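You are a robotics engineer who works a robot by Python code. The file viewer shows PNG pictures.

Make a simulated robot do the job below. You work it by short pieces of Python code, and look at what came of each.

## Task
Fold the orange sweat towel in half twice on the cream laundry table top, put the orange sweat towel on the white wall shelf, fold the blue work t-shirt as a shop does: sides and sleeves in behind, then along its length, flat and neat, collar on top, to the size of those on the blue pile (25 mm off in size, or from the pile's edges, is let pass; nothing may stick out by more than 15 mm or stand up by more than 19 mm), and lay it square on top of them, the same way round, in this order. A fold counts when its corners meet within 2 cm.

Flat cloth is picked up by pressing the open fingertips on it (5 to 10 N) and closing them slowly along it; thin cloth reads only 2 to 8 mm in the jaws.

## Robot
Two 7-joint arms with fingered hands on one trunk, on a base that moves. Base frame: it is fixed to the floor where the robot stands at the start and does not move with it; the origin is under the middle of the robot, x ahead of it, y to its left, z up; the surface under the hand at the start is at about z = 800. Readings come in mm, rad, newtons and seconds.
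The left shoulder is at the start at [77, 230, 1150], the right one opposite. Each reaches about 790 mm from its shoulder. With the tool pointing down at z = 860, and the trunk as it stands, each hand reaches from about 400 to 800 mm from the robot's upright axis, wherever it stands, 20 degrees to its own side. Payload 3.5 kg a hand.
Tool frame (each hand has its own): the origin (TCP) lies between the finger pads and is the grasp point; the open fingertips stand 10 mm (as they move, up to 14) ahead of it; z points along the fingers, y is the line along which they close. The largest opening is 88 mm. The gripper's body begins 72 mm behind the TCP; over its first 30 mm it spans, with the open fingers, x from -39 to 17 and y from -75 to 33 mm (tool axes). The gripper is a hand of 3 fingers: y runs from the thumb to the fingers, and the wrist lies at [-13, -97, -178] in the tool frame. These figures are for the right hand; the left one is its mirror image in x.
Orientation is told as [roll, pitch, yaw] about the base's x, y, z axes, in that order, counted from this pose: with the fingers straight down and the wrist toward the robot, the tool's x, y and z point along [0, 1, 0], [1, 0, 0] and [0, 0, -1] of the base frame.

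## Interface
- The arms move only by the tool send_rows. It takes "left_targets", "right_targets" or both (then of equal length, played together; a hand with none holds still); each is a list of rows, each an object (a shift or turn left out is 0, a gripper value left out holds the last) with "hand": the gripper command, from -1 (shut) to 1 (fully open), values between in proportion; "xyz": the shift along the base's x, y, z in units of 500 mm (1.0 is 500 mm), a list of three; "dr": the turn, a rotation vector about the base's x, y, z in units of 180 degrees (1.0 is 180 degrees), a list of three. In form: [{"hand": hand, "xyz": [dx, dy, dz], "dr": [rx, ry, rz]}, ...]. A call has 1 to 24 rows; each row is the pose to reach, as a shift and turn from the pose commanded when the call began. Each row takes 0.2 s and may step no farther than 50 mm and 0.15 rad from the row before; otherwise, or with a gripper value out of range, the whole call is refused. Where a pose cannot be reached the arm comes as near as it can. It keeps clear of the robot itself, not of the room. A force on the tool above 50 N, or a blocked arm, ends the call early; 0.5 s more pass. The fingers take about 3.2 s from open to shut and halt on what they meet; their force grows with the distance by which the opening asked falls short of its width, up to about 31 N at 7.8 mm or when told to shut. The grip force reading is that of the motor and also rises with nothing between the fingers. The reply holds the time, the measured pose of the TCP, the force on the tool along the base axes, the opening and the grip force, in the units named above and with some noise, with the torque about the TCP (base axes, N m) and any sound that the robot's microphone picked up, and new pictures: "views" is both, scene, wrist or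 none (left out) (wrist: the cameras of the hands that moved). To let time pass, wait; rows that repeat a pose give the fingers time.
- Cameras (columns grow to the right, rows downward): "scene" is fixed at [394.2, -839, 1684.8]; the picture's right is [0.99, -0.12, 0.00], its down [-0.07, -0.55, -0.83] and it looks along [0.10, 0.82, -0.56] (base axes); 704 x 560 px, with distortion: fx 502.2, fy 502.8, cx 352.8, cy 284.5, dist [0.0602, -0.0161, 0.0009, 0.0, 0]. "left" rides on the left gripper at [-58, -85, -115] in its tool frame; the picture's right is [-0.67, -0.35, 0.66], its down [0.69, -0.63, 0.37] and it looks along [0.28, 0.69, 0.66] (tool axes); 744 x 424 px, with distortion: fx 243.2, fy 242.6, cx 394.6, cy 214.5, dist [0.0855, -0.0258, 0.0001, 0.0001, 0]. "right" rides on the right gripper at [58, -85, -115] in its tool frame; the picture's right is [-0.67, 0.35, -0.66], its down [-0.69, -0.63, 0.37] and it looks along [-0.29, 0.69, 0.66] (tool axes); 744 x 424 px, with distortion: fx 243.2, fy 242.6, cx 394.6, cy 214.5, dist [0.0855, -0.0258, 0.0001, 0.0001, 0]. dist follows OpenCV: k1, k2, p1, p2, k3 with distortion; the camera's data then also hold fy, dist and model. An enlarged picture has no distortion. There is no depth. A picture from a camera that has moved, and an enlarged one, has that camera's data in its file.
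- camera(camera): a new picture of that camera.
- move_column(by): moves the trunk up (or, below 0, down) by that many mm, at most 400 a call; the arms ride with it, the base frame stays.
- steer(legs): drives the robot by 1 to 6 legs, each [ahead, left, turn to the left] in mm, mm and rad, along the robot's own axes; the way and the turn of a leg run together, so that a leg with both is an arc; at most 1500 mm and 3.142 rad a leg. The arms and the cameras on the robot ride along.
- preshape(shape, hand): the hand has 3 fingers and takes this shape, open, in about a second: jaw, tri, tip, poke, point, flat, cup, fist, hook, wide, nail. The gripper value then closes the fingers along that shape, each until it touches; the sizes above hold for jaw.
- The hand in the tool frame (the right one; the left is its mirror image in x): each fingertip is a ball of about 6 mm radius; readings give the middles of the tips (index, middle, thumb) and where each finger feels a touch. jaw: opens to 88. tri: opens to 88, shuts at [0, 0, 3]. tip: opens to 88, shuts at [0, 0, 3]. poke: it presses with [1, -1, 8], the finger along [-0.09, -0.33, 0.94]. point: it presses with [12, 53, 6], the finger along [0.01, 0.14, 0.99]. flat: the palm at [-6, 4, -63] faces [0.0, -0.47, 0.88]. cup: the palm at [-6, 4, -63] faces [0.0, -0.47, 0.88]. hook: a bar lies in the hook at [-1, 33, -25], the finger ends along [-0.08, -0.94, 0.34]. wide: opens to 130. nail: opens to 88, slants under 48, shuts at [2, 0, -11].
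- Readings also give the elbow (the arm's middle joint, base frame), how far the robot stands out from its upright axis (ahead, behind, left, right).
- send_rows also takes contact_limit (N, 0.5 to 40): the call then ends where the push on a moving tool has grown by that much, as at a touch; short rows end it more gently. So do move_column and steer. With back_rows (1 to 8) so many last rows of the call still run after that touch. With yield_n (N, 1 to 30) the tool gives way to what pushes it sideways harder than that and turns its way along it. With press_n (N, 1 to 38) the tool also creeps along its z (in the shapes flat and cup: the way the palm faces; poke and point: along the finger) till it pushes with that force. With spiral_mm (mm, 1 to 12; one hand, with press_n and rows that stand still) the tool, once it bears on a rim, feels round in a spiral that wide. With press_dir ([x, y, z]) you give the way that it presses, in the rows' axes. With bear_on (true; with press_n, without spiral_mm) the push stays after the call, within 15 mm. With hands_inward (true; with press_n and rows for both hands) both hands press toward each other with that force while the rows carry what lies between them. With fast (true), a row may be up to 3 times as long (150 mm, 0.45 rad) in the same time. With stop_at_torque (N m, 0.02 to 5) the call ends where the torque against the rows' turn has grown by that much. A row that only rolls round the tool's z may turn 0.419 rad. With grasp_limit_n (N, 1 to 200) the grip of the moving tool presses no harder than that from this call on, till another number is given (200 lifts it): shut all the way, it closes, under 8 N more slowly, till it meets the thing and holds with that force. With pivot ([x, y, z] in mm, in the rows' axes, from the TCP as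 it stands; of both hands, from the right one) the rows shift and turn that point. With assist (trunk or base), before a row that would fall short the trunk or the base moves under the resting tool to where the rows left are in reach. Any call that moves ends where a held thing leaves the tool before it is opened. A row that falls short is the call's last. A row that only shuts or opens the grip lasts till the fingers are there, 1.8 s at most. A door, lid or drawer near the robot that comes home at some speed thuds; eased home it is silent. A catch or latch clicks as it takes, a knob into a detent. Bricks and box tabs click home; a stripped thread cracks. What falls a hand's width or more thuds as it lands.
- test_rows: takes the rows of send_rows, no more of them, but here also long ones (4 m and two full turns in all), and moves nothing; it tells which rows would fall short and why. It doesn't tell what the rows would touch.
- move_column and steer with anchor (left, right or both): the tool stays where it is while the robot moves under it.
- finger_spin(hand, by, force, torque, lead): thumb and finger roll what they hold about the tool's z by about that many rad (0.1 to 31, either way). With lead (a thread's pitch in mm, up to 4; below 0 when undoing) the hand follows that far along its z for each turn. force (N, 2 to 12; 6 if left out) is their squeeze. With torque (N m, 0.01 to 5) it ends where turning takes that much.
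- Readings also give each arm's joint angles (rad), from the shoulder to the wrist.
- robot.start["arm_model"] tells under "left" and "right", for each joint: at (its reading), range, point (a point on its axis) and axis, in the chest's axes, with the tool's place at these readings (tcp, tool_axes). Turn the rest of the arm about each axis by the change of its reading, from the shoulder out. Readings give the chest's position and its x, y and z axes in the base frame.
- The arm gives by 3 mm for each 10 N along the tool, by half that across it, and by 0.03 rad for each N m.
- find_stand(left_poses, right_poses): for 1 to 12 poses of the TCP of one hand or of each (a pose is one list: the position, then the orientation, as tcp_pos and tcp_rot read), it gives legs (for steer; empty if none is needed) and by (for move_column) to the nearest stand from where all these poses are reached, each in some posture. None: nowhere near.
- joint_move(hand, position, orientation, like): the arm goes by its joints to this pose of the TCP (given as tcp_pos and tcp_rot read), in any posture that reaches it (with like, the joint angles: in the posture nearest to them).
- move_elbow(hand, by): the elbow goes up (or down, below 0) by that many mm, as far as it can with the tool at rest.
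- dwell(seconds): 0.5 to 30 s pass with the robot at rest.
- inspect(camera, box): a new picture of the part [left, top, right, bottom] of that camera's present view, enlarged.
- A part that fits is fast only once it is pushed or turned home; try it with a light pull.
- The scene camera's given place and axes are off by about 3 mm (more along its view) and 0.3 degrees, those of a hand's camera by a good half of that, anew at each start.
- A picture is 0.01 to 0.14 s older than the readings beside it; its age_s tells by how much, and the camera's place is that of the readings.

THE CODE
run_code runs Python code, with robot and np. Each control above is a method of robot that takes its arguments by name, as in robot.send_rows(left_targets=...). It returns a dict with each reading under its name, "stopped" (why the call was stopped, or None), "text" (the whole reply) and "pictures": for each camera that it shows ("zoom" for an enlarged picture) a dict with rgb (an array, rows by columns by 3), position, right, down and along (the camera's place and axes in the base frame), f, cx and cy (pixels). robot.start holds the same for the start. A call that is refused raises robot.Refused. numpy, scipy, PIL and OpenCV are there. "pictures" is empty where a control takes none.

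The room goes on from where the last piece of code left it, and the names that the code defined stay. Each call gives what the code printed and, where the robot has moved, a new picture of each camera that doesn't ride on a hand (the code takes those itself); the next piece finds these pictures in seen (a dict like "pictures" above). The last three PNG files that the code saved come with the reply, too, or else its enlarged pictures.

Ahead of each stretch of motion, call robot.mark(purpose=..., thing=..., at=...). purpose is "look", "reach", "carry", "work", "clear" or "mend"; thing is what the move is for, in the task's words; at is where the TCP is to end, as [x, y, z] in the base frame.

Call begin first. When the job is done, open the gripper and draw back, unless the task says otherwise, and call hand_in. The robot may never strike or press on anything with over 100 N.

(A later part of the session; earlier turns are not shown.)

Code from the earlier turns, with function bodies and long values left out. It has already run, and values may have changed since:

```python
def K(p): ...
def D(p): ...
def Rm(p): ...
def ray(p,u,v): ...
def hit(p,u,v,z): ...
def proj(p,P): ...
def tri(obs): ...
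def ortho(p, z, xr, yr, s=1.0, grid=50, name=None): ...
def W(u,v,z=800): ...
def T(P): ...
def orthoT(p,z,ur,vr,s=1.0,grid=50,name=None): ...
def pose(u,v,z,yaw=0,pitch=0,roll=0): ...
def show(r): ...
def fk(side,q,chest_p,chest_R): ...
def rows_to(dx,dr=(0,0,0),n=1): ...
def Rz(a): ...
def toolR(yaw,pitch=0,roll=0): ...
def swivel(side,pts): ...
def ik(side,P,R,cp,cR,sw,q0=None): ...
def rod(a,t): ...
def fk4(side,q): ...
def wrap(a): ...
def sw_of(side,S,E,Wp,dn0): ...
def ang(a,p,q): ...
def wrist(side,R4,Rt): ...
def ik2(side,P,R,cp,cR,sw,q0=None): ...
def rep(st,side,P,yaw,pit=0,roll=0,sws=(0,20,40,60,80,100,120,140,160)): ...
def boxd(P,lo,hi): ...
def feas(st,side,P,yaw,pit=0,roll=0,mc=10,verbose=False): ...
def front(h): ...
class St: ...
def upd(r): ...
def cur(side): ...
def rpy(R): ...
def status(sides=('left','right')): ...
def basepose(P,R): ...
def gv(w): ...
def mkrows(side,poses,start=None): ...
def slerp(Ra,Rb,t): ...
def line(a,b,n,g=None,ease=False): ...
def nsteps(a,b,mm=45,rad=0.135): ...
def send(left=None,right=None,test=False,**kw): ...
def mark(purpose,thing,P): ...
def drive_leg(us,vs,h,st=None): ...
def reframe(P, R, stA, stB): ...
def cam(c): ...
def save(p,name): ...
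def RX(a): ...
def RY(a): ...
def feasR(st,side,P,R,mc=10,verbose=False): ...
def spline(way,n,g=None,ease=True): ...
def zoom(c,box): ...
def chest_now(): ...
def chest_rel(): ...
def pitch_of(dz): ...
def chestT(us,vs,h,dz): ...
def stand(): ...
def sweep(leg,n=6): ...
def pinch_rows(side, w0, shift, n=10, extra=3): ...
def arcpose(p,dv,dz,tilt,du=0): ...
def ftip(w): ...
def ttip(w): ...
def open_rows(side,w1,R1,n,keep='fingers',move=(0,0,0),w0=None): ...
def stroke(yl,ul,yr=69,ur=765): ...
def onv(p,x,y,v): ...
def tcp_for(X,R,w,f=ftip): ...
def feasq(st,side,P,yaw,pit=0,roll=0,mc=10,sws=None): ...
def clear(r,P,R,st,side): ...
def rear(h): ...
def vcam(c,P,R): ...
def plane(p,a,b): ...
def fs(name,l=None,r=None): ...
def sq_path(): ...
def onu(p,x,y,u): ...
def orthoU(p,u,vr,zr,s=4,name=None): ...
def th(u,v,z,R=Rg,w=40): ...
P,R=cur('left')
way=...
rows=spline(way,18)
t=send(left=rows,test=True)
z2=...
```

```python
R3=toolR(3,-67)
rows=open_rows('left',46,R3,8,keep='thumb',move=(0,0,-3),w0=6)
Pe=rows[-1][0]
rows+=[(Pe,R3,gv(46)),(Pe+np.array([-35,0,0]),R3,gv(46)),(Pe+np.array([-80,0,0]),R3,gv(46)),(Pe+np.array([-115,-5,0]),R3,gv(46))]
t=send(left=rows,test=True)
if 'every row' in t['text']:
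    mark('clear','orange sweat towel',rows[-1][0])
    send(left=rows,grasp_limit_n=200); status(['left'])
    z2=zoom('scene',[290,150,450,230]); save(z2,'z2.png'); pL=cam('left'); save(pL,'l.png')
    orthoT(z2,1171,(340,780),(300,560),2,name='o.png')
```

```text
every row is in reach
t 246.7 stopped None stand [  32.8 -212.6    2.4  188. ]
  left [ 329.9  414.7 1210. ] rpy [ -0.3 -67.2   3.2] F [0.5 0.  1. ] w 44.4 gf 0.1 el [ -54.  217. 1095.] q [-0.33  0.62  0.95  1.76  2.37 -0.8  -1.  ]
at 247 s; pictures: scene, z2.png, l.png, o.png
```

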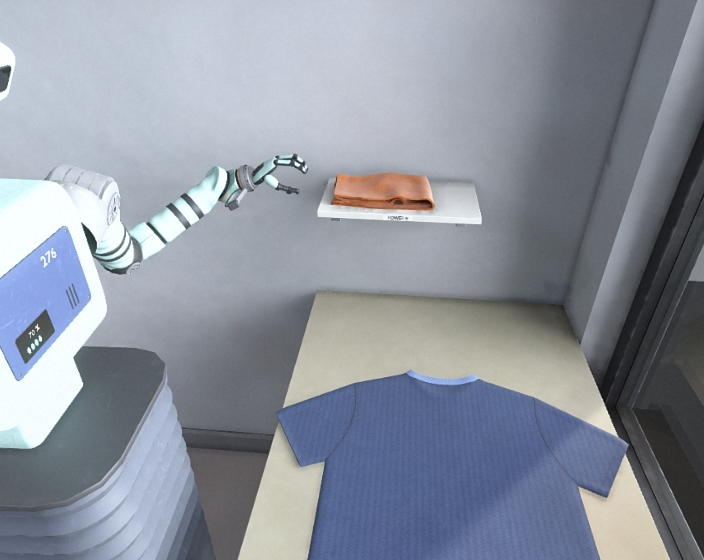

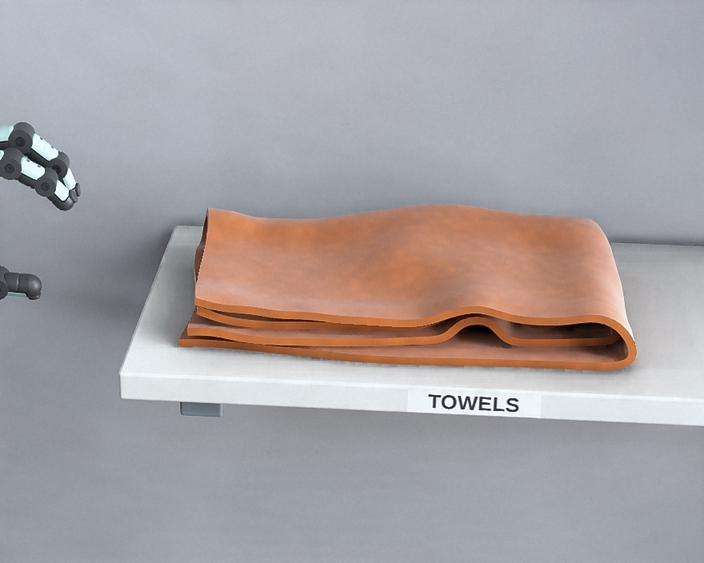

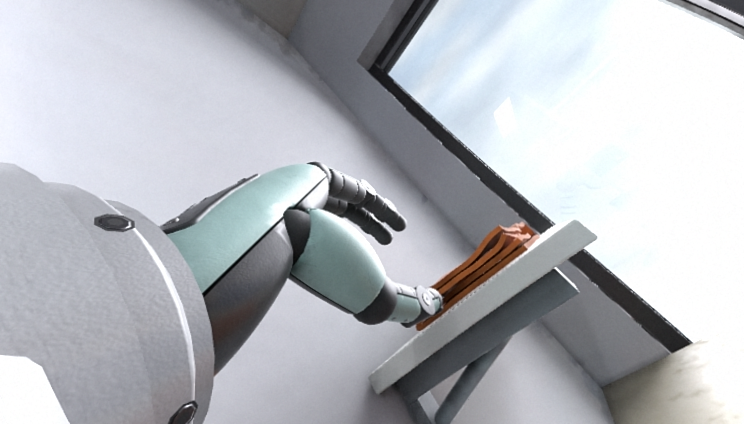

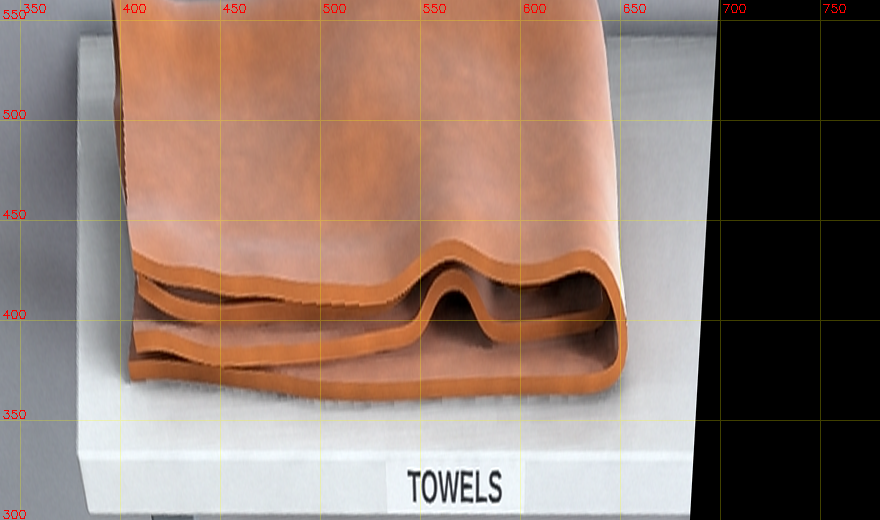

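```python
z1=zoom('left',[470,205,560,265]); save(z1,'z1.png')
z2=zoom('scene',[320,180,365,215]); save(z2,'z2.png')
```

```text
at 247 s; pictures: z1.png, z2.png
```

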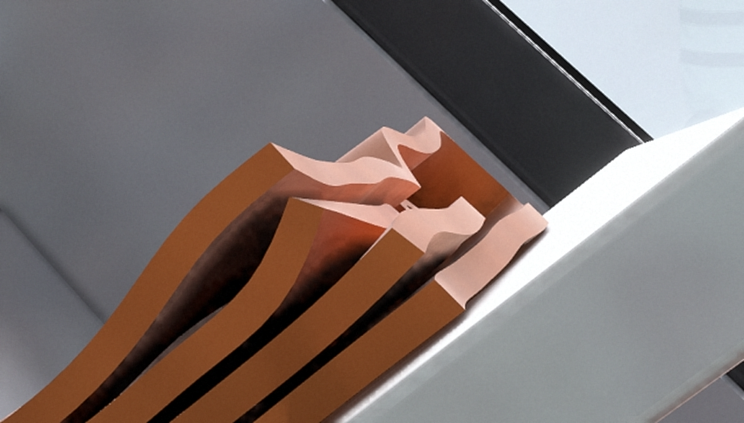

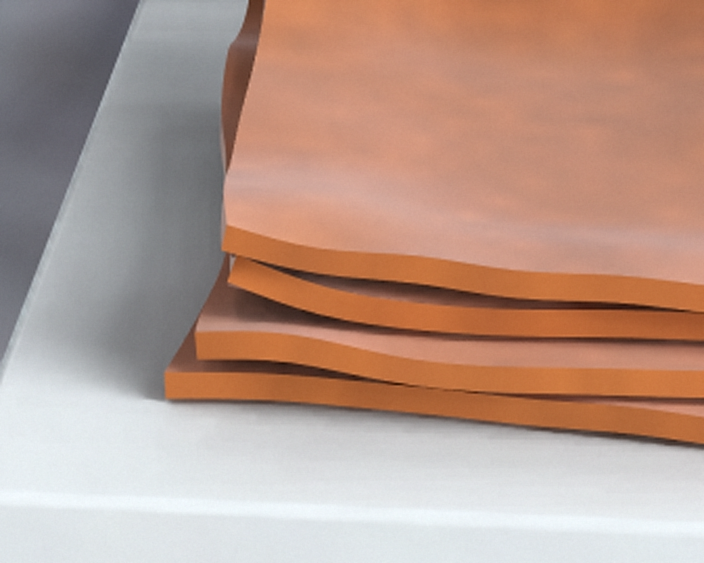

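```python
cs=[((283,156),(223,238)),((306,203),(233,270)),((408,240),(197,346)),((450,294),(165,385))]
C=[]
for a,b in cs:
    r=tri([(z1,*a),(z2,*b)]); C.append(T(r[0])); print(r[1])
C=np.array(C); print(np.round(C,1))
print(np.round(np.linalg.norm((C[:,None]-C[None])[:,:,:2],axis=2),1))
pS=cam('scene'); orthoT(pS,802,(280,1120),(-300,300),1.2,name='o.png')
pR=cam('right'); save(pR,'r.png')
zs=zoom('scene',[390,355,500,400]); save(zs,'zs.png')
```

```text
[1.0, 1.0]
[0.8, 0.8]
[0.8, 0.8]
[0.8, 0.8]
[[ 415.1  368.3 1197. ]
 [ 416.2  370.3 1191.2]
 [ 411.2  364.8 1180.9]
 [ 406.   365.3 1173.9]]
[[ 0.   2.2  5.3  9.6]
 [ 2.2  0.   7.5 11.4]
 [ 5.3  7.5  0.   5.2]
 [ 9.6 11.4  5.2  0. ]]
at 247 s; pictures: o.png, r.png, zs.png
```

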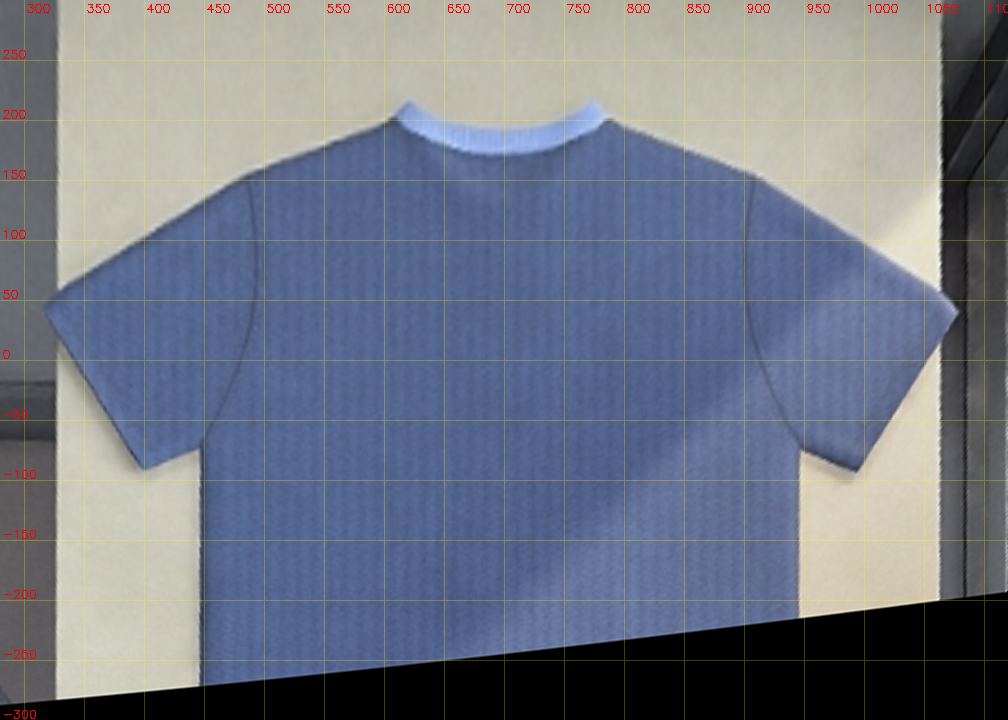

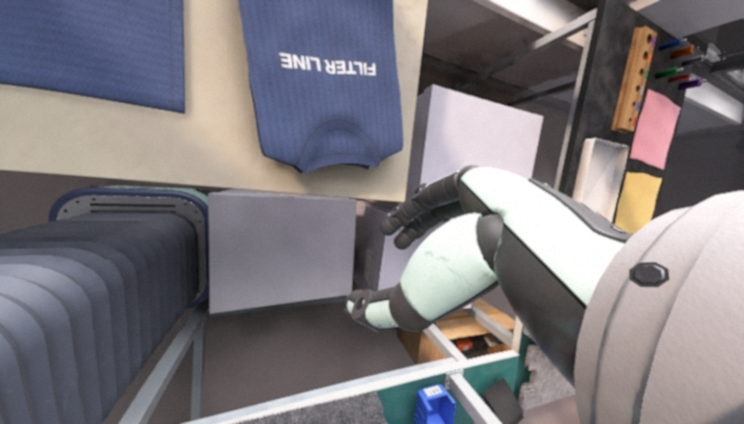

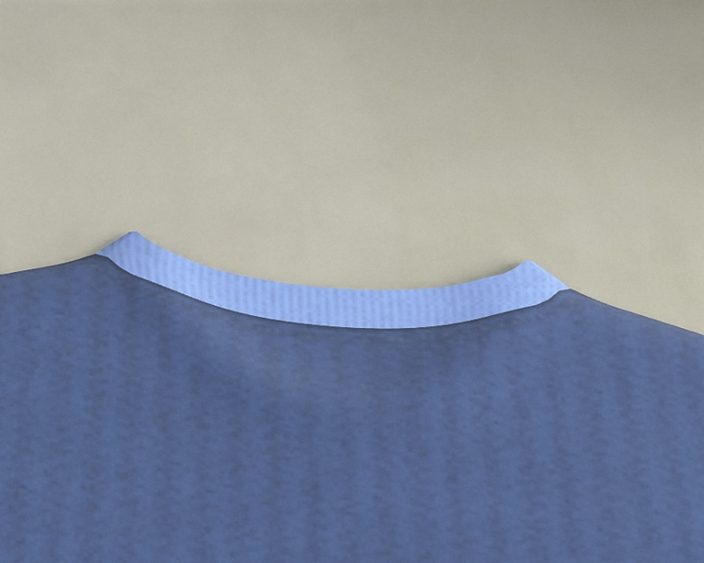

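```python
P10=zoom('right',[200,0,450,200]); save(P10,'z1.png')
H1=zoom('right',[120,60,220,140]); save(H1,'z2.png')
R10=pR
orthoT(pR,803,(300,800),(-950,-350),1.5,name='o.png')
print(T(pR['position']))
```

```text
[ 368.68034456 -645.6119605  1370.1       ]
at 247 s; pictures: z1.png, z2.png, o.png
```

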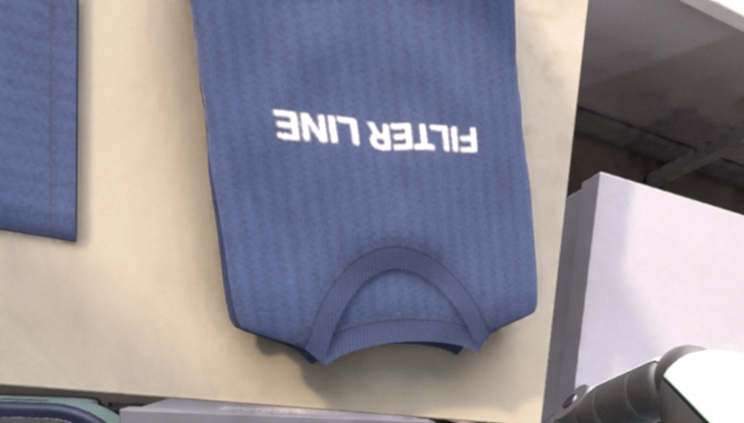

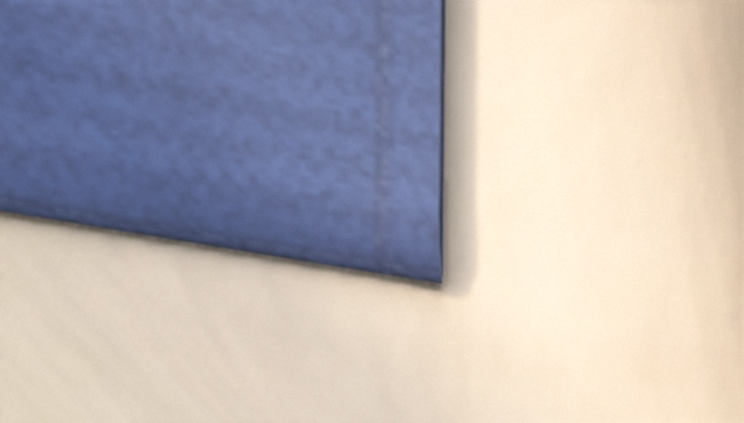

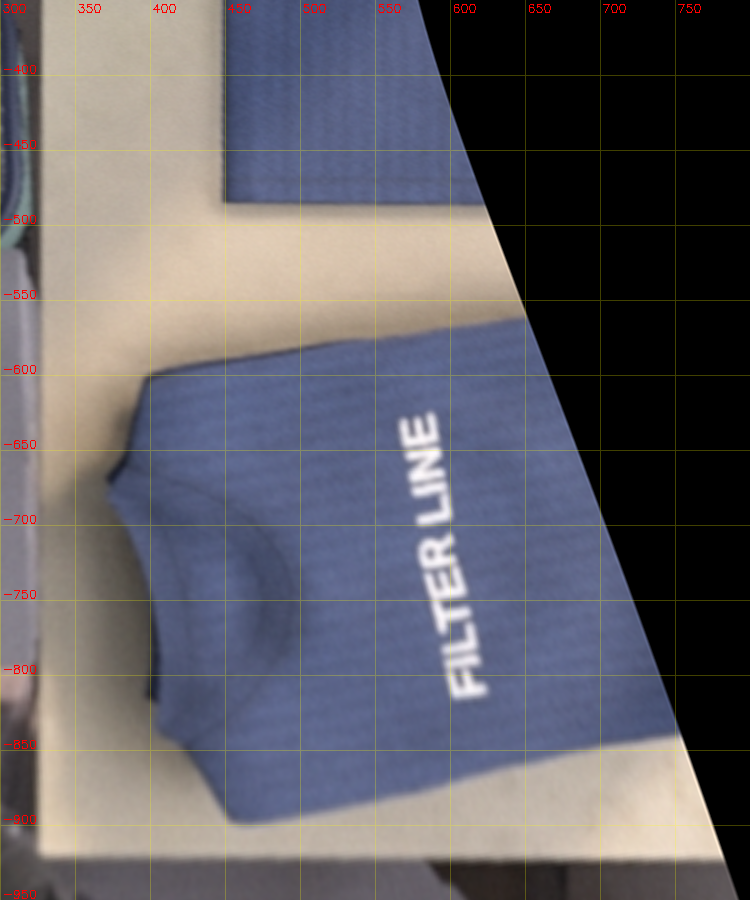

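```python
import time; t0=time.time(); print(feasq((200,-213,0,-115),'left',(585,-465,815),-60)); print(time.time()-t0)
for s in('left',): print([ (j['range']) for j in robot.start['arm_model'][s]['joints']] if 'joints' in robot.start['arm_model'][s] else robot.start['arm_model'][s])
```

```text
[60, 75, 90, 105, 120]
0.02009439468383789
{'at': [2.57977, 1.21667, -1.30603, 1.26292, 2.69269, -2.44521, 1.59401], 'range': [[-1.15192, 2.96706], [-0.40143, 2.56563], [-2.56563, 2.56563], [0.03491, 2.51327], [-2.86234, 2.86234], [-2.86234, 2.86234], [-3.00197, 3.00197]], 'point': [[36.9, 172.5, 0.9], [47.4, 229.1, 36.1], [76.5, 283.8, 101.8], [149.8, 388.5, 271.9], [182.1, 359.7, 357.5], [235.3, 248.3, 507.6], [275.6, 248.3, 470.2]], 'axis': [[0.0008, -0.9552, -0.2959], [-0.8476, -0.1577, 0.5066], [-0.3222, -0.6057, -0.7275], [0.9284, -0.0519, -0.3679], [-0.274, 0.5731, -0.7724], [-0.9556, 0.0198, -0.2939], [-0.7327, -0.0003, 0.6806]], 'slides': [False, False, False, False, False, False, False], 'tcp': [361.9, 235.7, 349.6], 'tool_axes': [[-0.0003, 1.0, 0.0001], [0.9845, 0.0003, 0.1756], [0.1756, 0.0002, -0.9845]]}
at 247 s; pictures: none, as the robot has not moved
```

```python
def vmin(h):
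    a=np.radians(abs(h)); return -428+180*np.sin(a)+155*np.cos(a)+60
def umax(h,dz): return 250 if dz<=-110 else 322-front(h)
def okset(st,side,P,yaws,pits,rolls=(0,)):
    out=[]
    for y in yaws:
        for p in pits:
            for ro in rolls:
                f=feasq(st,side,P,y,p,ro,sws=range(0,121,20))
                if f: out.append((y,p,ro,f))
    return out
LE,RE=(425,-632,865),(463,-858,865)
LH,RH=(690,-588,1200),(728,-814,1200)
for h in (0,-15,-30,-45,-60,-75):
  for dz in (-115,-30):
    for us in sorted({int(umax(h,dz)),100,180}):
        if us>umax(h,dz): continue
        st=(us,vmin(h),h,dz)
        a=okset(st,'left',LE,range(-120,1,20),(0,)); b=okset(st,'right',RE,range(-80,61,20),(0,))
        c=okset(st,'left',LH,range(-90,-29,20),(-30,-55,-80)); d=okset(st,'right',RH,range(-60,1,20),(-30,-55,-80))
        print(np.round(st),'LE',[x[0] for x in a],'RE',[x[0] for x in b],'LH',[x[:2] for x in c][:5],len(c),'RH',[x[:2] for x in d][:5],len(d))
```

```text
[ 100. -213.    0. -115.] LE [] RE [-80, -60, -40, -20, 0, 20, 40] LH [(-50, -80)] 1 RH [(-60, -30), (-60, -55), (-60, -80), (-40, -30), (-40, -55)] 12
[ 180. -213.    0. -115.] LE [] RE [-80, -60, -40, -20, 0, 20, 40] LH [(-90, -80), (-70, -55), (-70, -80), (-50, -55), (-50, -80)] 7 RH [(-60, -30), (-60, -55), (-60, -80), (-40, -30), (-40, -55)] 12
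[ 250. -213.    0. -115.] LE [] RE [-80, -60, -40, -20, 0, 20] LH [(-90, -55), (-90, -80), (-70, -55), (-70, -80), (-50, -55)] 8 RH [(-60, -30), (-60, -55), (-60, -80), (-40, -30), (-40, -55)] 12
[ 100. -213.    0.  -30.] LE [] RE [-80, -60, -40, -20, 0, 20, 40, 60] LH [] 0 RH [(-60, -30), (-60, -55), (-60, -80), (-40, -30), (-40, -55)] 12
[ 135. -213.    0.  -30.] LE [] RE [-80, -60, -40, -20, 0, 20, 40, 60] LH [(-70, -80), (-50, -55), (-50, -80), (-30, -55)] 4 RH [(-60, -30), (-60, -55), (-60, -80), (-40, -30), (-40, -55)] 12
[ 100. -172.  -15. -115.] LE [-100, -80, -60] RE [-80, -60, -40, -20, 0, 20, 40] LH [(-70, -55), (-70, -80), (-50, -55), (-50, -80), (-30, -55)] 6 RH [(-60, -55), (-60, -80), (-40, -30), (-40, -55), (-40, -80)] 9
[ 180. -172.  -15. -115.] LE [-100, -80] RE [-80, -60, -40, -20, 0, 20, 40] LH [(-90, -55), (-90, -80), (-70, -55), (-70, -80), (-50, -55)] 8 RH [(-60, -30), (-60, -55), (-60, -80), (-40, -30), (-40, -55)] 12
[ 250. -172.  -15. -115.] LE [] RE [-80, -60, -40, -20, 0, 20] LH [(-90, -30), (-90, -55), (-90, -80), (-70, -30), (-70, -55)] 11 RH [(-60, -30), (-60, -55), (-60, -80), (-40, -30), (-40, -55)] 12
[ 100. -172.  -15.  -30.] LE [] RE [-80, -60, -40, -20, 0, 20, 40] LH [(-70, -55), (-70, -80), (-50, -55), (-50, -80), (-30, -55)] 6 RH [(-60, -55), (-60, -80), (-40, -30), (-40, -55), (-40, -80)] 10
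[ 115. -172.  -15.  -30.] LE [] RE [-80, -60, -40, -20, 0, 20, 40] LH [(-70, -55), (-70, -80), (-50, -55), (-50, -80), (-30, -55)] 6 RH [(-60, -30), (-60, -55), (-60, -80), (-40, -30), (-40, -55)] 11
[ 100. -144.  -30. -115.] LE [-120, -100, -80, -60, -40, -20] RE [-80, -60, -40, -20, 0, 20] LH [(-90, -55), (-90, -80), (-70, -55), (-70, -80), (-50, -55)] 8 RH [(-60, -80), (-40, -55), (-40, -80), (-20, -80)] 4
[ 180. -144.  -30. -115.] LE [-120, -100, -80, -60, -40] RE [-80, -60, -40, -20, 0, 20, 40] LH [(-90, -30), (-90, -55), (-90, -80), (-70, -30), (-70, -55)] 12 RH [(-60, -55), (-60, -80), (-40, -55), (-40, -80), (-20, -55)] 8
[ 250. -144.  -30. -115.] LE [-120, -100, -80, -60] RE [-80, -60, -40, -20, 0, 20, 40] LH [(-90, -30), (-90, -55), (-90, -80), (-70, -30), (-70, -55)] 12 RH [(-60, -30), (-60, -55), (-60, -80), (-40, -30), (-40, -55)] 11
[ 100. -144.  -30.  -30.] LE [-100, -80, -60, -40] RE [-80, -60, -40, -20, 0] LH [(-90, -55), (-90, -80), (-70, -30), (-70, -55), (-70, -80)] 10 RH [] 0
[ 105. -144.  -30.  -30.] LE [-100, -80, -60, -40] RE [-80, -60, -40, -20, 0] LH [(-90, -55), (-90, -80), (-70, -30), (-70, -55), (-70, -80)] 10 RH [(-40, -80)] 1
[ 100. -131.  -45. -115.] LE [-120, -100, -80, -60, -40, -20, 0] RE [-80, -60, -40, -20, 0] LH [(-90, -30), (-90, -55), (-90, -80), (-70, -30), (-70, -55)] 12 RH [] 0
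[ 180. -131.  -45. -115.] LE [-120, -100, -80, -60, -40, -20] RE [-80, -60, -40, -20, 0, 20] LH [(-90, -30), (-90, -55), (-90, -80), (-70, -30), (-70, -55)] 12 RH [(-60, -80), (-40, -55), (-40, -80), (-20, -80)] 4
[ 250. -131.  -45. -115.] LE [-120, -100, -80, -60, -40, -20] RE [-80, -60, -40, -20, 0, 20, 40] LH [(-90, -30), (-90, -55), (-90, -80), (-70, -30), (-70, -55)] 12 RH [(-60, -55), (-60, -80), (-40, -55), (-40, -80), (-20, -55)] 7
[ 100. -131.  -45.  -30.] LE [-120, -100, -80, -60, -40, -20] RE [-60, -40] LH [(-90, -30), (-90, -55), (-90, -80), (-70, -30), (-70, -55)] 12 RH [] 0
[ 105. -131.  -45.  -30.] LE [-120, -100, -80, -60, -40, -20] RE [-80, -60, -40] LH [(-90, -30), (-90, -55), (-90, -80), (-70, -30), (-70, -55)] 12 RH [] 0
[ 100. -135.  -60. -115.] LE [-120, -100, -80, -60, -40, -20] RE [] LH [(-90, -30), (-90, -55), (-90, -80), (-70, -30), (-70, -55)] 12 RH [] 0
[ 180. -135.  -60. -115.] LE [-120, -100, -80, -60, -40] RE [-80, -60, -40, -20] LH [(-90, -30), (-90, -55), (-90, -80), (-70, -30), (-70, -55)] 12 RH [] 0
[ 250. -135.  -60. -115.] LE [-120, -100, -80, -60, -40] RE [-80, -60, -40, -20, 0] LH [(-90, -30), (-90, -55), (-90, -80), (-70, -30), (-70, -55)] 12 RH [(-40, -80)] 1
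[ 100. -135.  -60.  -30.] LE [-120, -100, -80, -60, -40, -20, 0] RE [] LH [(-90, -30), (-90, -55), (-90, -80), (-70, -30), (-70, -55)] 12 RH [] 0
[ 115. -135.  -60.  -30.] LE [-120, -100, -80, -60, -40, -20, 0] RE [] LH [(-90, -30), (-90, -55), (-90, -80), (-70, -30), (-70, -55)] 12 RH [] 0
[ 100. -154.  -75. -115.] LE [-120, -100, -80, -60, -40] RE [] LH [(-90, -30), (-90, -55), (-90, -80), (-70, -30), (-70, -55)] 12 RH [] 0
[ 180. -154.  -75. -115.] LE [-120, -100, -80, -60, -40, -20, 0] RE [] LH [(-90, -30), (-90, -55), (-90, -80), (-70, -30), (-70, -55)] 12 RH [] 0
[ 250. -154.  -75. -115.] LE [-120, -100, -80, -60, 0] RE [-80, -60, -40, -20] LH [(-90, -30), (-90, -55), (-90, -80), (-70, -30), (-70, -55)] 11 RH [] 0
[ 100. -154.  -75.  -30.] LE [-120, -100, -80, -60, -40, 0] RE [] LH [(-90, -30), (-90, -55), (-90, -80), (-70, -30), (-70, -55)] 12 RH [] 0
[ 134. -154.  -75.  -30.] LE [-120, -100, -80, -60, -40, 0] RE [] LH [(-90, -30), (-90, -55), (-90, -80), (-70, -30), (-70, -55)] 12 RH [] 0
at 247 s; pictures: none, as the robot has not moved
```

```python
def show(st,side,P,yaws=range(-120,121,15),pit=0,roll=0):
    o=okset(st,side,P,yaws,(pit,),(roll,)); return [x[0] for x in o]
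print('step3 end / pick')
for st in ((250,-213,0,-115),(190,-213,0,-115),(130,-213,0,-115),(130,-213,0,-40),(230,-172,-15,-115),(230,-144,-30,-115),(200,-172,15,-115)):
    print(st,'L',show(st,'left',(585,-465,815)),'R',show(st,'right',(809,-465,815)))
print('step3 start')
for st in ((250,-213,0,-115),(200,-120,0,-115),(180,-100,25,-115),(200,-144,30,-115),(230,-172,15,-115),(150,0,0,-115),(130,0,0,-40)):
    print(st,'L',show(st,'left',(585,165,815)),'R',show(st,'right',(809,165,815)))
print('step1 start')
for st in ((33,-213,2.4,-115),(33,-213,2.4,-40),(33,-213,2.4,30),(33,-213,2.4,100),(100,-213,2.4,100)):
    print(st,'L',show(st,'left',(350,30,813)),'R',show(st,'right',(465,-470,813)))
print('step1 end')
for st in ((130,-213,2.4,-40),(130,-213,2.4,-115),(190,-213,2.4,-115),(250,-213,2.4,-115)):
  for pit in (0,25):
    print(st,pit,'L',show(st,'left',(770,30,820),pit=pit),'R',show(st,'right',(650,-470,820),pit=pit))
print('step2 start')
for st in ((200,-213,2.4,-115),(250,-213,2.4,-115),(250,-213,2.4,-160)):
    print(st,'L',show(st,'left',(1040,30,813)),'R',show(st,'right',(930,-470,813)))
print('step2 end')
for st in ((130,-213,2.4,-115),(190,-213,2.4,-115),(250,-213,2.4,-115)):
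  for pit in (0,-30):
    print(st,pit,'L',show(st,'left',(630,30,820),pit=pit),'R',show(st,'right',(745,-470,820),pit=pit))
```

```text
step3 end / pick
(250, -213, 0, -115) L [-120, -105, -90, -75, -60, -45, -30, -15, 0] R [-120, -105, -90, -75, -45, -30, -15, 0, 15, 30, 45, 60, 75, 90, 105]
(190, -213, 0, -115) L [-120, -105, -90, -75, -60, -45, -30, -15, 0, 15] R [-120, -105, -90, -60, -45, -30, -15, 0, 15, 30, 45, 60, 75, 90, 105]
(130, -213, 0, -115) L [-120, -105, -90, -75, -60, -45, -30, -15, 0, 15] R [-120, -105, -75, -60, -45, -30, -15, 0, 15, 30, 45, 60, 75, 90]
(130, -213, 0, -40) L [-105, -90, -75, -60, -45, -30, -15, 0] R [-90, -75, -60, -45, -30, -15, 0, 15, 30, 45, 60, 75]
(230, -172, -15, -115) L [-120, -105, -90, -75, -60, -45, -30, -15, 0, 30, 45] R [-120, -105, -75, -60, -45, -30, -15, 0, 15, 30, 45, 60, 75, 90, 105]
(230, -144, -30, -115) L [-120, -105, -90, -75, -60, -45, -30, -15, 15, 30, 45] R [-90, -75, -60, -45, -30, -15, 0, 15, 30, 45, 60, 75]
(200, -172, 15, -115) L [-75, -60] R [-120, -105, -90, -60, -45, -30, -15, 0, 15, 30, 45, 60, 75, 90, 105]
step3 start
(250, -213, 0, -115) L [-90, -75, -60, -45] R []
(200, -120, 0, -115) L [-105, -90, -75, -60] R []
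(180, -100, 25, -115) L [-120, -105, -90, -75, -60, -45, -30, -15, 0, 15, 30, 75] R [-45, -30, -15, 0, 15, 30, 45, 60, 75, 90, 105, 120]
(200, -144, 30, -115) L [-105, -90, -75, -60, -45, -30, -15, 0, 15, 30, 45, 75, 90, 120] R [-45, -30, -15, 0, 15, 30, 45, 60, 75, 90, 105, 120]
(230, -172, 15, -115) L [-105, -90, -75, -60, -45] R [15, 30, 45, 60, 75, 90]
(150, 0, 0, -115) L [-120, -105, 60] R [0, 15, 30, 45, 60]
(130, 0, 0, -40) L [-120, -105, -90, -75, -60, -45, -30, -15, 0, 15, 60, 75, 90, 105, 120] R []
step1 start
(33, -213, 2.4, -115) L [-120] R [-120, -105, -90, 45, 60, 75, 90, 105]
(33, -213, 2.4, -40) L [-120, -105, -90, 105, 120] R [-120, -105, -90, -75, -60, 30, 45, 60, 75, 90, 105, 120]
(33, -213, 2.4, 30) L [-120, -105, -90, -75, -60, -45, -30, 60, 75, 90, 105, 120] R [-120, -105, -90, -75, -60, -45, -30, -15, 0, 15, 30, 45, 60, 75, 90, 105, 120]
(33, -213, 2.4, 100) L [-120, -105, -90, -75, -60, -45, -30, -15, 0, 15, 30, 45, 60, 75, 90, 105, 120] R [-120, -105, -90, -75, -60, -45, -30, -15, 0, 15, 30, 45, 60, 75, 90, 105, 120]
(100, -213, 2.4, 100) L [-120, -105, -90, -75, -60, -45, -30, -15, 0, 15, 90, 105, 120] R [-120, -105, -90, -75, -60, -45, -30, -15, 0, 15, 30, 45, 60, 75, 90, 105, 120]
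step1 end
(130, -213, 2.4, -40) 0 L [-90, -75, -60, -45, -30, -15, 0, 15, 30, 45, 60, 75, 90] R [-120, -105, -90, -45, -30, -15, 0, 15, 30, 45, 60, 75, 90, 105, 120]
(130, -213, 2.4, -40) 25 L [-120, -105, -90, -75, -60, -45, -30, -15, 0, 15, 30, 45, 60, 75, 90, 105, 120] R [-120, -105, -75, -60, -45, -30, -15, 0, 15, 30, 45, 60, 75, 90, 105, 120]
(130, -213, 2.4, -115) 0 L [-120, -105, -90, -75, -60, -45, -30, -15, 0, 15, 30, 45, 60, 105, 120] R [-120, -105, -90, -75, -45, -30, -15, 0, 15, 30, 45, 60, 75, 90, 105]
(130, -213, 2.4, -115) 25 L [-120, -105, -90, -75, -60, -45, -30, -15, 0, 15, 30, 45, 60, 75, 90, 105, 120] R [-120, -105, -90, -75, -60, -45, -30, -15, 0, 15, 30, 45, 60, 75, 90, 105, 120]
(190, -213, 2.4, -115) 0 L [-105, -90, -75, -60, -45, -30, -15, 0, 15, 30, 45, 60, 90, 105, 120] R [-120, -105, -90, -75, 30, 45, 60, 75, 90, 105]
(190, -213, 2.4, -115) 25 L [-120, -105, -90, -75, -60, -45, -30, -15, 0, 15, 30, 45, 60, 75, 105, 120] R [-120, -105, -90, -75, -60, -45, -30, -15, 0, 15, 30, 45, 60, 75, 90, 105, 120]
(250, -213, 2.4, -115) 0 L [-105, -90, -75, -60, -45, -30, -15, 0, 15, 30, 45, 75, 90, 105, 120] R [-120, -105, 60, 75, 90, 105]
(250, -213, 2.4, -115) 25 L [-120, -105, -90, -75, -60, -45, -30, -15, 0, 15, 30, 45, 60, 75, 90, 105, 120] R [45, 60, 75, 90, 105, 120]
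step2 start
(200, -213, 2.4, -115) L [] R [-90, -75, -60, -45, -30, -15, 0, 15, 30, 45, 60, 75]
(250, -213, 2.4, -115) L [-30, -15, 0, 15, 30, 45] R [-120, -105, -75, -60, -45, -30, -15, 0, 15, 30, 45, 60, 75, 90, 105]
(250, -213, 2.4, -160) L [-30, -15, 0, 15, 30, 45, 60] R [-75, -60, -45, -30, -15, 0, 15, 30, 45, 60, 75, 90, 105]
step2 end
(130, -213, 2.4, -115) 0 L [-105, -90, -75, -60, -45, -30, -15, 0, 15, 30, 45, 75, 90, 105, 120] R [-120, -105, -90, -60, -45, -30, -15, 0, 15, 30, 45, 60, 75, 90, 105]
(130, -213, 2.4, -115) -30 L [-120, -105, -75, -60, -45, -30, 45] R [-60, -30, -15, 0, 15, 30, 45, 60, 75, 90, 105]
(190, -213, 2.4, -115) 0 L [-120, -105, -90, -75, -60, -45, 75, 90, 105, 120] R [-120, -105, -90, -75, -45, -30, -15, 0, 15, 30, 45, 60, 75, 90, 105]
(190, -213, 2.4, -115) -30 L [-75, -60, -45] R [-45, 15, 30, 45, 60, 75, 90, 105, 120]
(250, -213, 2.4, -115) 0 L [-120, -105, -90, -75, 105, 120] R [-120, -105, -90, -75, -45, 15, 30, 45, 60, 75, 90, 105]
(250, -213, 2.4, -115) -30 L [-75, -60] R [30, 45, 60, 75, 120]
at 247 s; pictures: none, as the robot has not moved
```

```python
for dz in (0,40,80):
    st=(32.8,-212.6,2.4,dz); print('dz',dz)
    for nm,side,P,pit,yaws in (('Lgrip','left',(322,42,803),-45,(-60,-45,-30,-15,0)),('Ldrag','left',(275,42,815),-40,(-60,-45,-30,-15,0)),('Lup','left',(400,42,950),-25,(-60,-45,-30,-15,0)),('Lend','left',(715,42,822),10,(-30,-15,0)),
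                        ('Rgrip','right',(470,-462,812),-2.5,(0,25,45)),('Rdrag','right',(400,-462,820),-10,(0,25,45)),('Rup','right',(470,-462,880),-5,(0,25,45)),('Rend','right',(600,-462,820),15,(0,25,45))):
        print('  ',nm,[(y,feasq(st,side,P,y,pit,sws=range(0,121,20))) for y in yaws])
zs=zoom('scene',[260,390,350,480]); orthoT(zs,803,(290,470),(-110,130),4,name='o.png'); save(zs,'zs.png')
pL=cam('left'); save(pL,'l.png')
```

```text
dz 0
   Lgrip [(-60, [20, 40, 60, 80, 120]), (-45, [20, 40, 60, 80]), (-30, [40, 60, 's80', 120]), (-15, [40, 's60', 's80', 100, 120]), (0, ['s20', 's40', 60, 80])]
   Ldrag [(-60, [20, 40, 60, 80]), (-45, [40, 60, 80, 100, 120]), (-30, [60, 80, 's120']), (-15, []), (0, [])]
   Lup [(-60, [0, 20, 40, 60, 80, 100]), (-45, []), (-30, []), (-15, []), (0, [])]
   Lend [(-30, [0, 20, 40, 60, 80, 100, 120]), (-15, [0, 20, 40, 60, 80, 100, 120]), (0, [0, 20, 40, 60, 80, 100, 120])]
   Rgrip [(0, [0, 20, 40, 60, 80, 100, 120]), (25, [0, 20, 40, 60, 80, 100, 120]), (45, [0, 20, 40, 60, 80, 100, 's120'])]
   Rdrag [(0, []), (25, []), (45, [0, 20, 40, 60, 80, 100, 's120'])]
   Rup [(0, []), (25, [0, 20, 40, 60, 80, 100, 120]), (45, [0, 20, 40, 60, 80, 100, 's120'])]
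   Rend [(0, [0, 20, 40, 60, 80, 100, 120]), (25, [0, 20, 40, 60, 80, 100, 120]), (45, [0, 20, 40, 60, 80, 100, 120])]
dz 40
   Lgrip [(-60, [20, 40, 60, 80, 120]), (-45, [20, 40, 60, 80]), (-30, [40, 60, 120]), (-15, [40, 's80', 100, 120]), (0, ['s20', 's40', 60, 80, 100, 120])]
   Ldrag [(-60, [20, 40, 60, 80]), (-45, [40, 60, 80, 120]), (-30, [40, 60, 80, 120]), (-15, [40, 's60', 's100', 120]), (0, [20, 's40', 's60', 80, 100, 120])]
   Lup [(-60, [0, 20, 40, 60, 80, 100]), (-45, [0, 20, 40, 60, 80, 's100', 's120']), (-30, []), (-15, []), (0, [])]
   Lend [(-30, []), (-15, []), (0, [])]
   Rgrip [(0, [0, 20, 40, 60, 80, 100, 120]), (25, [0, 20, 40, 60, 80, 100, 120]), (45, [0, 20, 40, 60, 80, 100, 's120'])]
   Rdrag [(0, [0, 20, 40]), (25, [0, 20, 40, 60, 80, 100, 120]), (45, [0, 20, 40, 60, 80, 100, 's120'])]
   Rup [(0, [0, 20, 40, 60, 80, 100, 120]), (25, [0, 20, 40, 60, 80, 100, 120]), (45, [0, 20, 40, 60, 80, 100, 's120'])]
   Rend [(0, [0, 20, 40, 60, 80, 100, 120]), (25, [0, 20, 40, 60, 80, 100, 120]), (45, [0, 20, 40, 60, 80, 100, 120])]
dz 80
   Lgrip [(-60, [0, 20, 40, 60, 120]), (-45, [20, 40, 60]), (-30, [20, 40, 60, 120]), (-15, [20, 's40', 80, 100, 120]), (0, [40, 60, 80, 100, 120])]
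   Ldrag [(-60, [20, 40, 60, 80]), (-45, [20, 40, 60, 80]), (-30, [40, 60, 's80', 120]), (-15, [40, 's60', 's80', 100, 120]), (0, ['s20', 's40', 60, 80, 100, 120])]
   Lup [(-60, [0, 20, 40, 60, 80, 100]), (-45, [0, 20, 40, 60, 80, 's100', 's120']), (-30, [0, 20, 40, 60, 80, 100, 120]), (-15, []), (0, [])]
   Lend [(-30, []), (-15, []), (0, [])]
   Rgrip [(0, [0, 20, 40, 60, 80, 100, 120]), (25, [0, 20, 40, 60, 80, 100, 120]), (45, [0, 20, 40, 60, 80, 100, 's120'])]
   Rdrag [(0, [0, 20, 40, 60, 80, 100, 120]), (25, [0, 20, 40, 60, 80, 100, 120]), (45, [0, 20, 40, 60, 80, 's100', 's120'])]
   Rup [(0, [0, 20, 40, 60, 80, 100, 120]), (25, [0, 20, 40, 60, 80, 100, 120]), (45, [0, 20, 40, 60, 80, 100, 's120'])]
   Rend [(0, [0, 20, 40, 60, 80, 100, 120]), (25, [0, 20, 40, 60, 80, 100, 120]), (45, [0, 20, 40, 60, 80, 100, 120])]
at 247 s; pictures: o.png, zs.png, l.png
```

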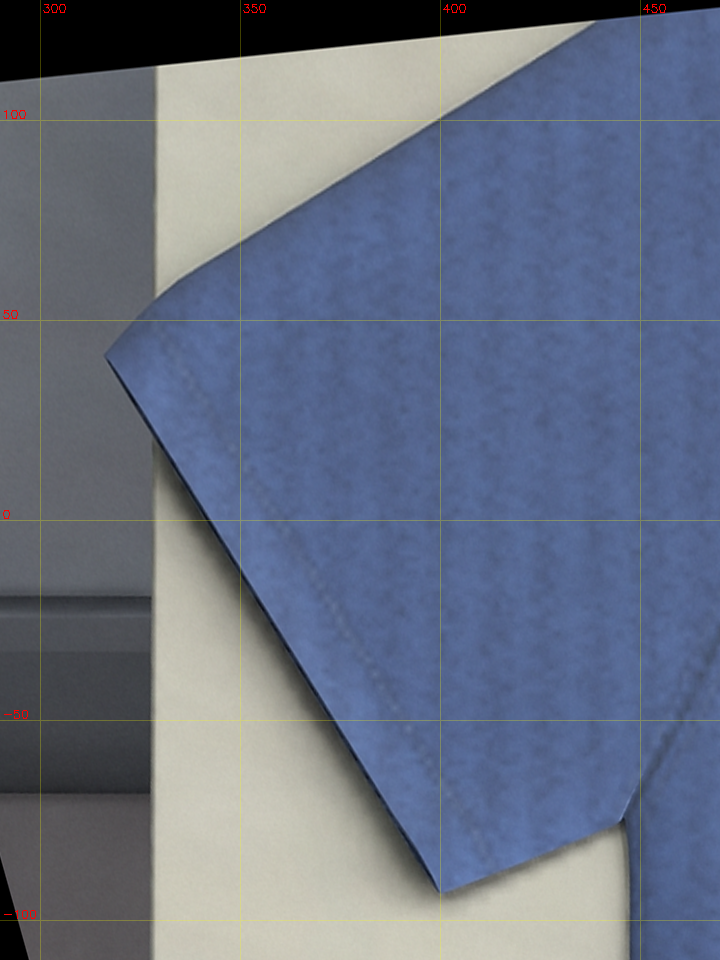

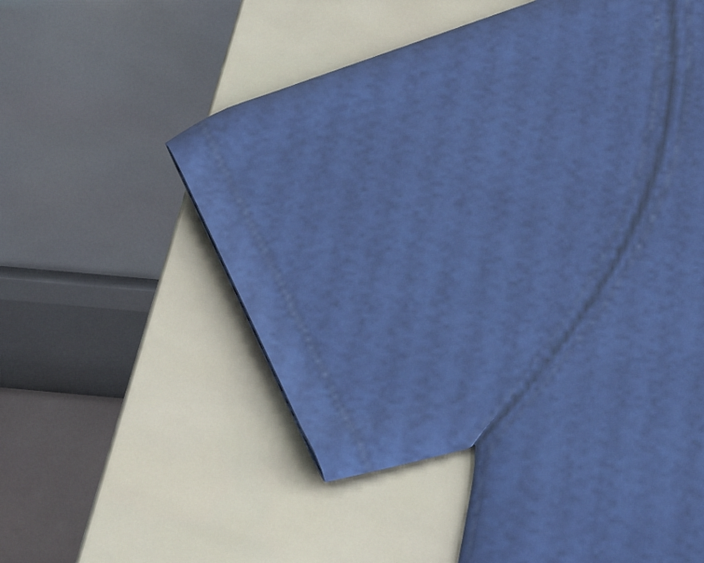

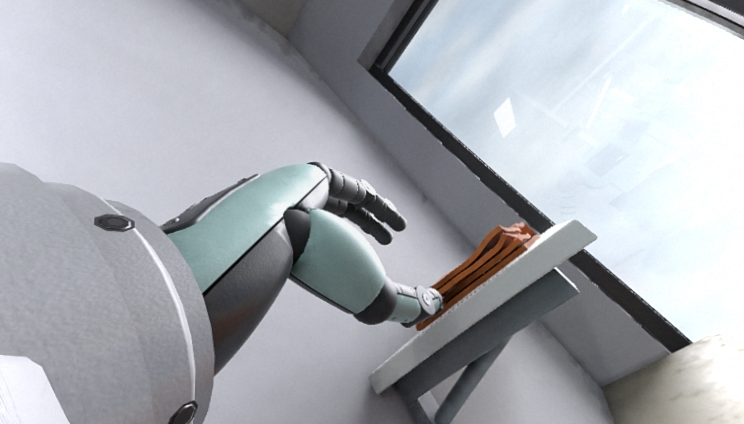

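```python
mark('reach','blue work t-shirt',(340,45,840))
r=upd(robot.move_column(by=-183)); status(['left','right'])
st=stand(); c,Rr=chestT(*st)
Rr1=toolR(25,-2.5); Pr1=np.array([470,-466,845.])
for sw in (30,50,70):
    r=ik2('right',Pr1,Rr1,c,Rr,sw); print(sw,np.round(r['q4'],2),[np.round(w,2) for w in r['wr']])
P,R=cur('right')
rows=spline([(P,R),((420,-560,930),toolR(-5,12)),(Pr1,Rr1)],14)
t=send(right=rows,test=True); print(t['text'])
R11=cam('right'); save(R11,'r.png')
```

```text
t 249.4 stopped None stand [  32.8 -212.6    2.4    5. ]
  left [ 329.5  414.9 1028.7] rpy [ -0.3 -67.3   3.2] F [ 0.8 -1.3  1. ] w 44.4 gf 0.1 el [-10. 197. 886.] q [-0.18  0.51  1.18  1.82  2.32 -1.02 -0.81]
  right [ 320.3 -702.3 1052.2] rpy [ -7.7  35.8 -44.9] F [ 1.6 -3.1  0.9] w 42.0 gf 0.1 el [  68. -743. 1191.] q [-0.94  1.61  1.32  1.89  2.6  -2.34  1.76]
30 [0.18 0.5  0.13 2.27] [array([ 1.29, -1.9 ,  0.56]), array([-3.07,  1.89,  2.49])]
50 [ 0.17  0.81 -0.02  2.27] [array([ 1.26, -1.6 ,  0.67]), array([-2.83,  1.6 ,  2.86])]
70 [ 0.21  1.12 -0.21  2.28] [array([ 1.2, -1.3,  0.8]), array([-2.67,  1.3 , -3.07])]
every row is in reach
every row is in reach
right fingertips at the last pose, as now bent (base frame): [[380.0, -549.0, 842.0], [382.0, -563.0, 842.0], [327.0, -565.0, 841.0]]
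at 249 s; pictures: scene, r.png
```

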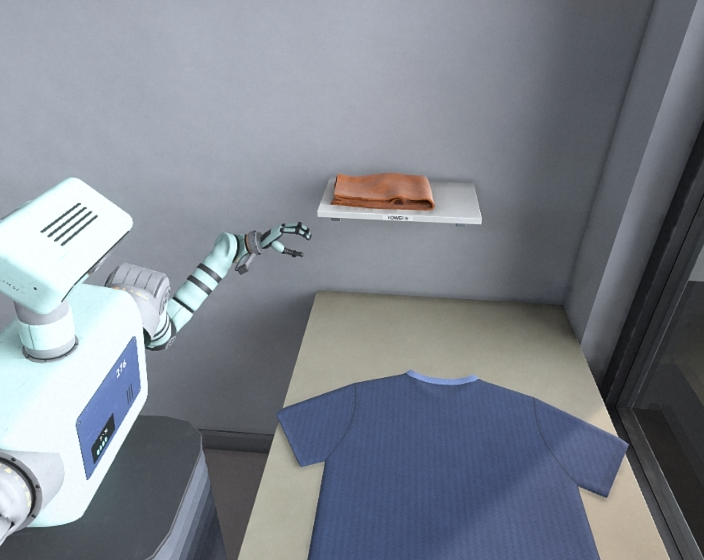

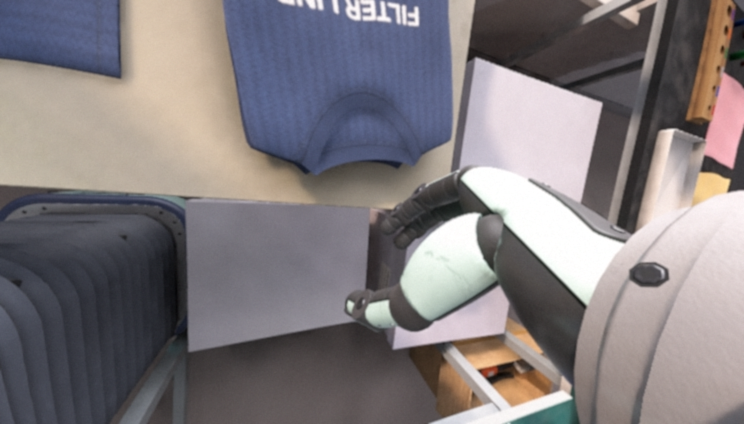

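```python
RL=toolR(-40,-45); PL1=tcp_for((303,62,786),RL,44,ttip)
Pl,Rl=cur('left'); Pr,Rr_=cur('right')
Rr1=toolR(30,-2.5); Pr1=np.array([470,-468,845.])
rl=spline([(Pl,Rl),((322,200,900),toolR(-25,-54)),(PL1,RL)],16,gv(44))
rr=spline([(Pr,Rr_),((420,-560,930),toolR(-3,12)),(Pr1,Rr1)],16,gv(32))
t=send(left=rl,right=rr,test=True)
if 'every row' in t['text']:
    mark('reach','blue work t-shirt',PL1)
    send(left=rl,right=rr); status(['left','right'])
    pL=cam('left'); pR=cam('right'); save(pL,'l.png'); save(pR,'r.png')
    orthoT(pR,803,(400,560),(-540,-400),5,name='o.png')
```

```text
every row is in reach
t 253.1 stopped None stand [  32.8 -212.6    2.4    5. ]
  left [318.6  49.5 806.3] rpy [ -0.1 -45.3 -39.7] F [-1.1 -0.1  0.9] w 44.1 gf 0.1 el [-95.  91. 883.] q [-0.51  0.22  0.31  2.18  2.13 -1.17 -1.13]
  right [ 471.3 -467.6  843.7] rpy [-0.5 -2.3 29.9] F [ 0.9 -1.6  1.4] w 32.7 gf 0.0 el [ 258. -675. 1231.] q [-1.13  2.34  0.72  2.13  0.42 -0.37  1.67]
at 253 s; pictures: scene, l.png, r.png, o.png
```

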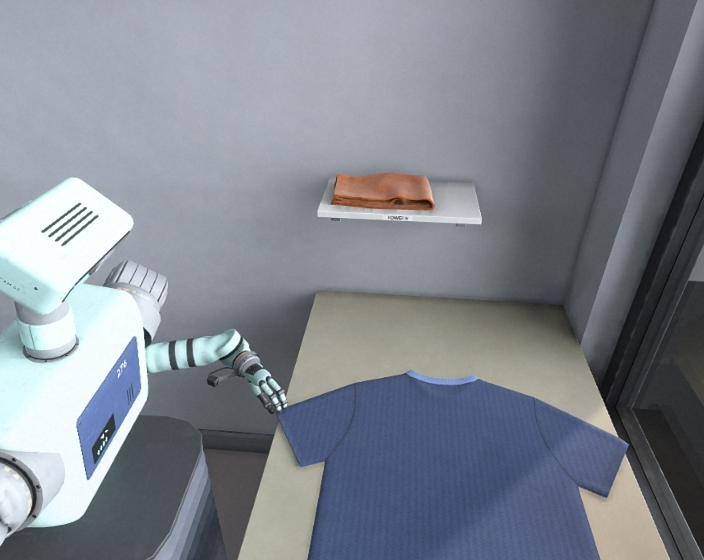

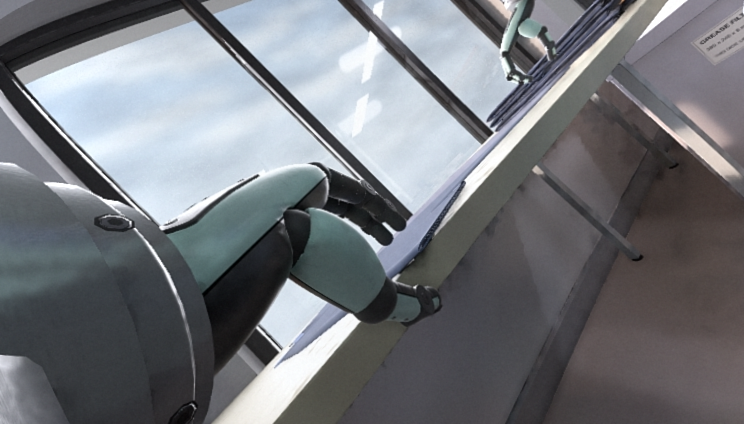

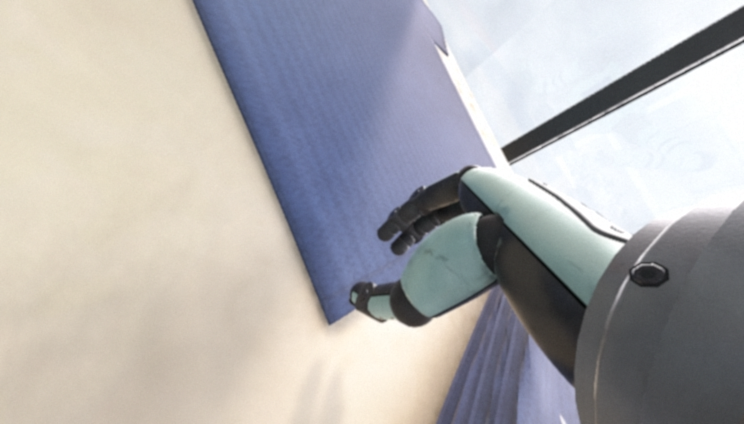

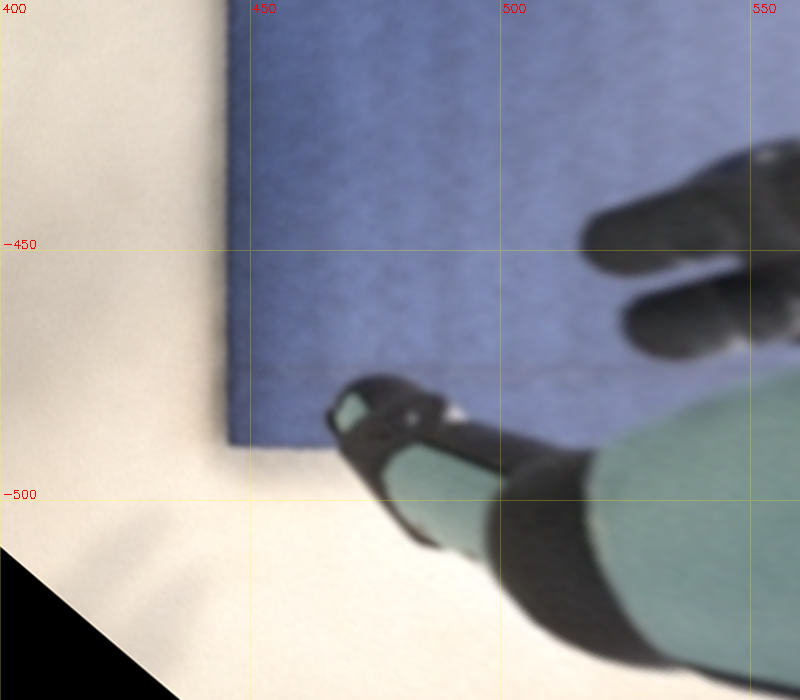

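```python
z1=zoom('left',[370,190,490,320]); save(z1,'z1.png')
z2=zoom('scene',[255,385,315,435]); save(z2,'z2.png')
z3=zoom('left',[470,0,640,140]); save(z3,'z3.png')
```

```text
at 253 s; pictures: z1.png, z2.png, z3.png
```

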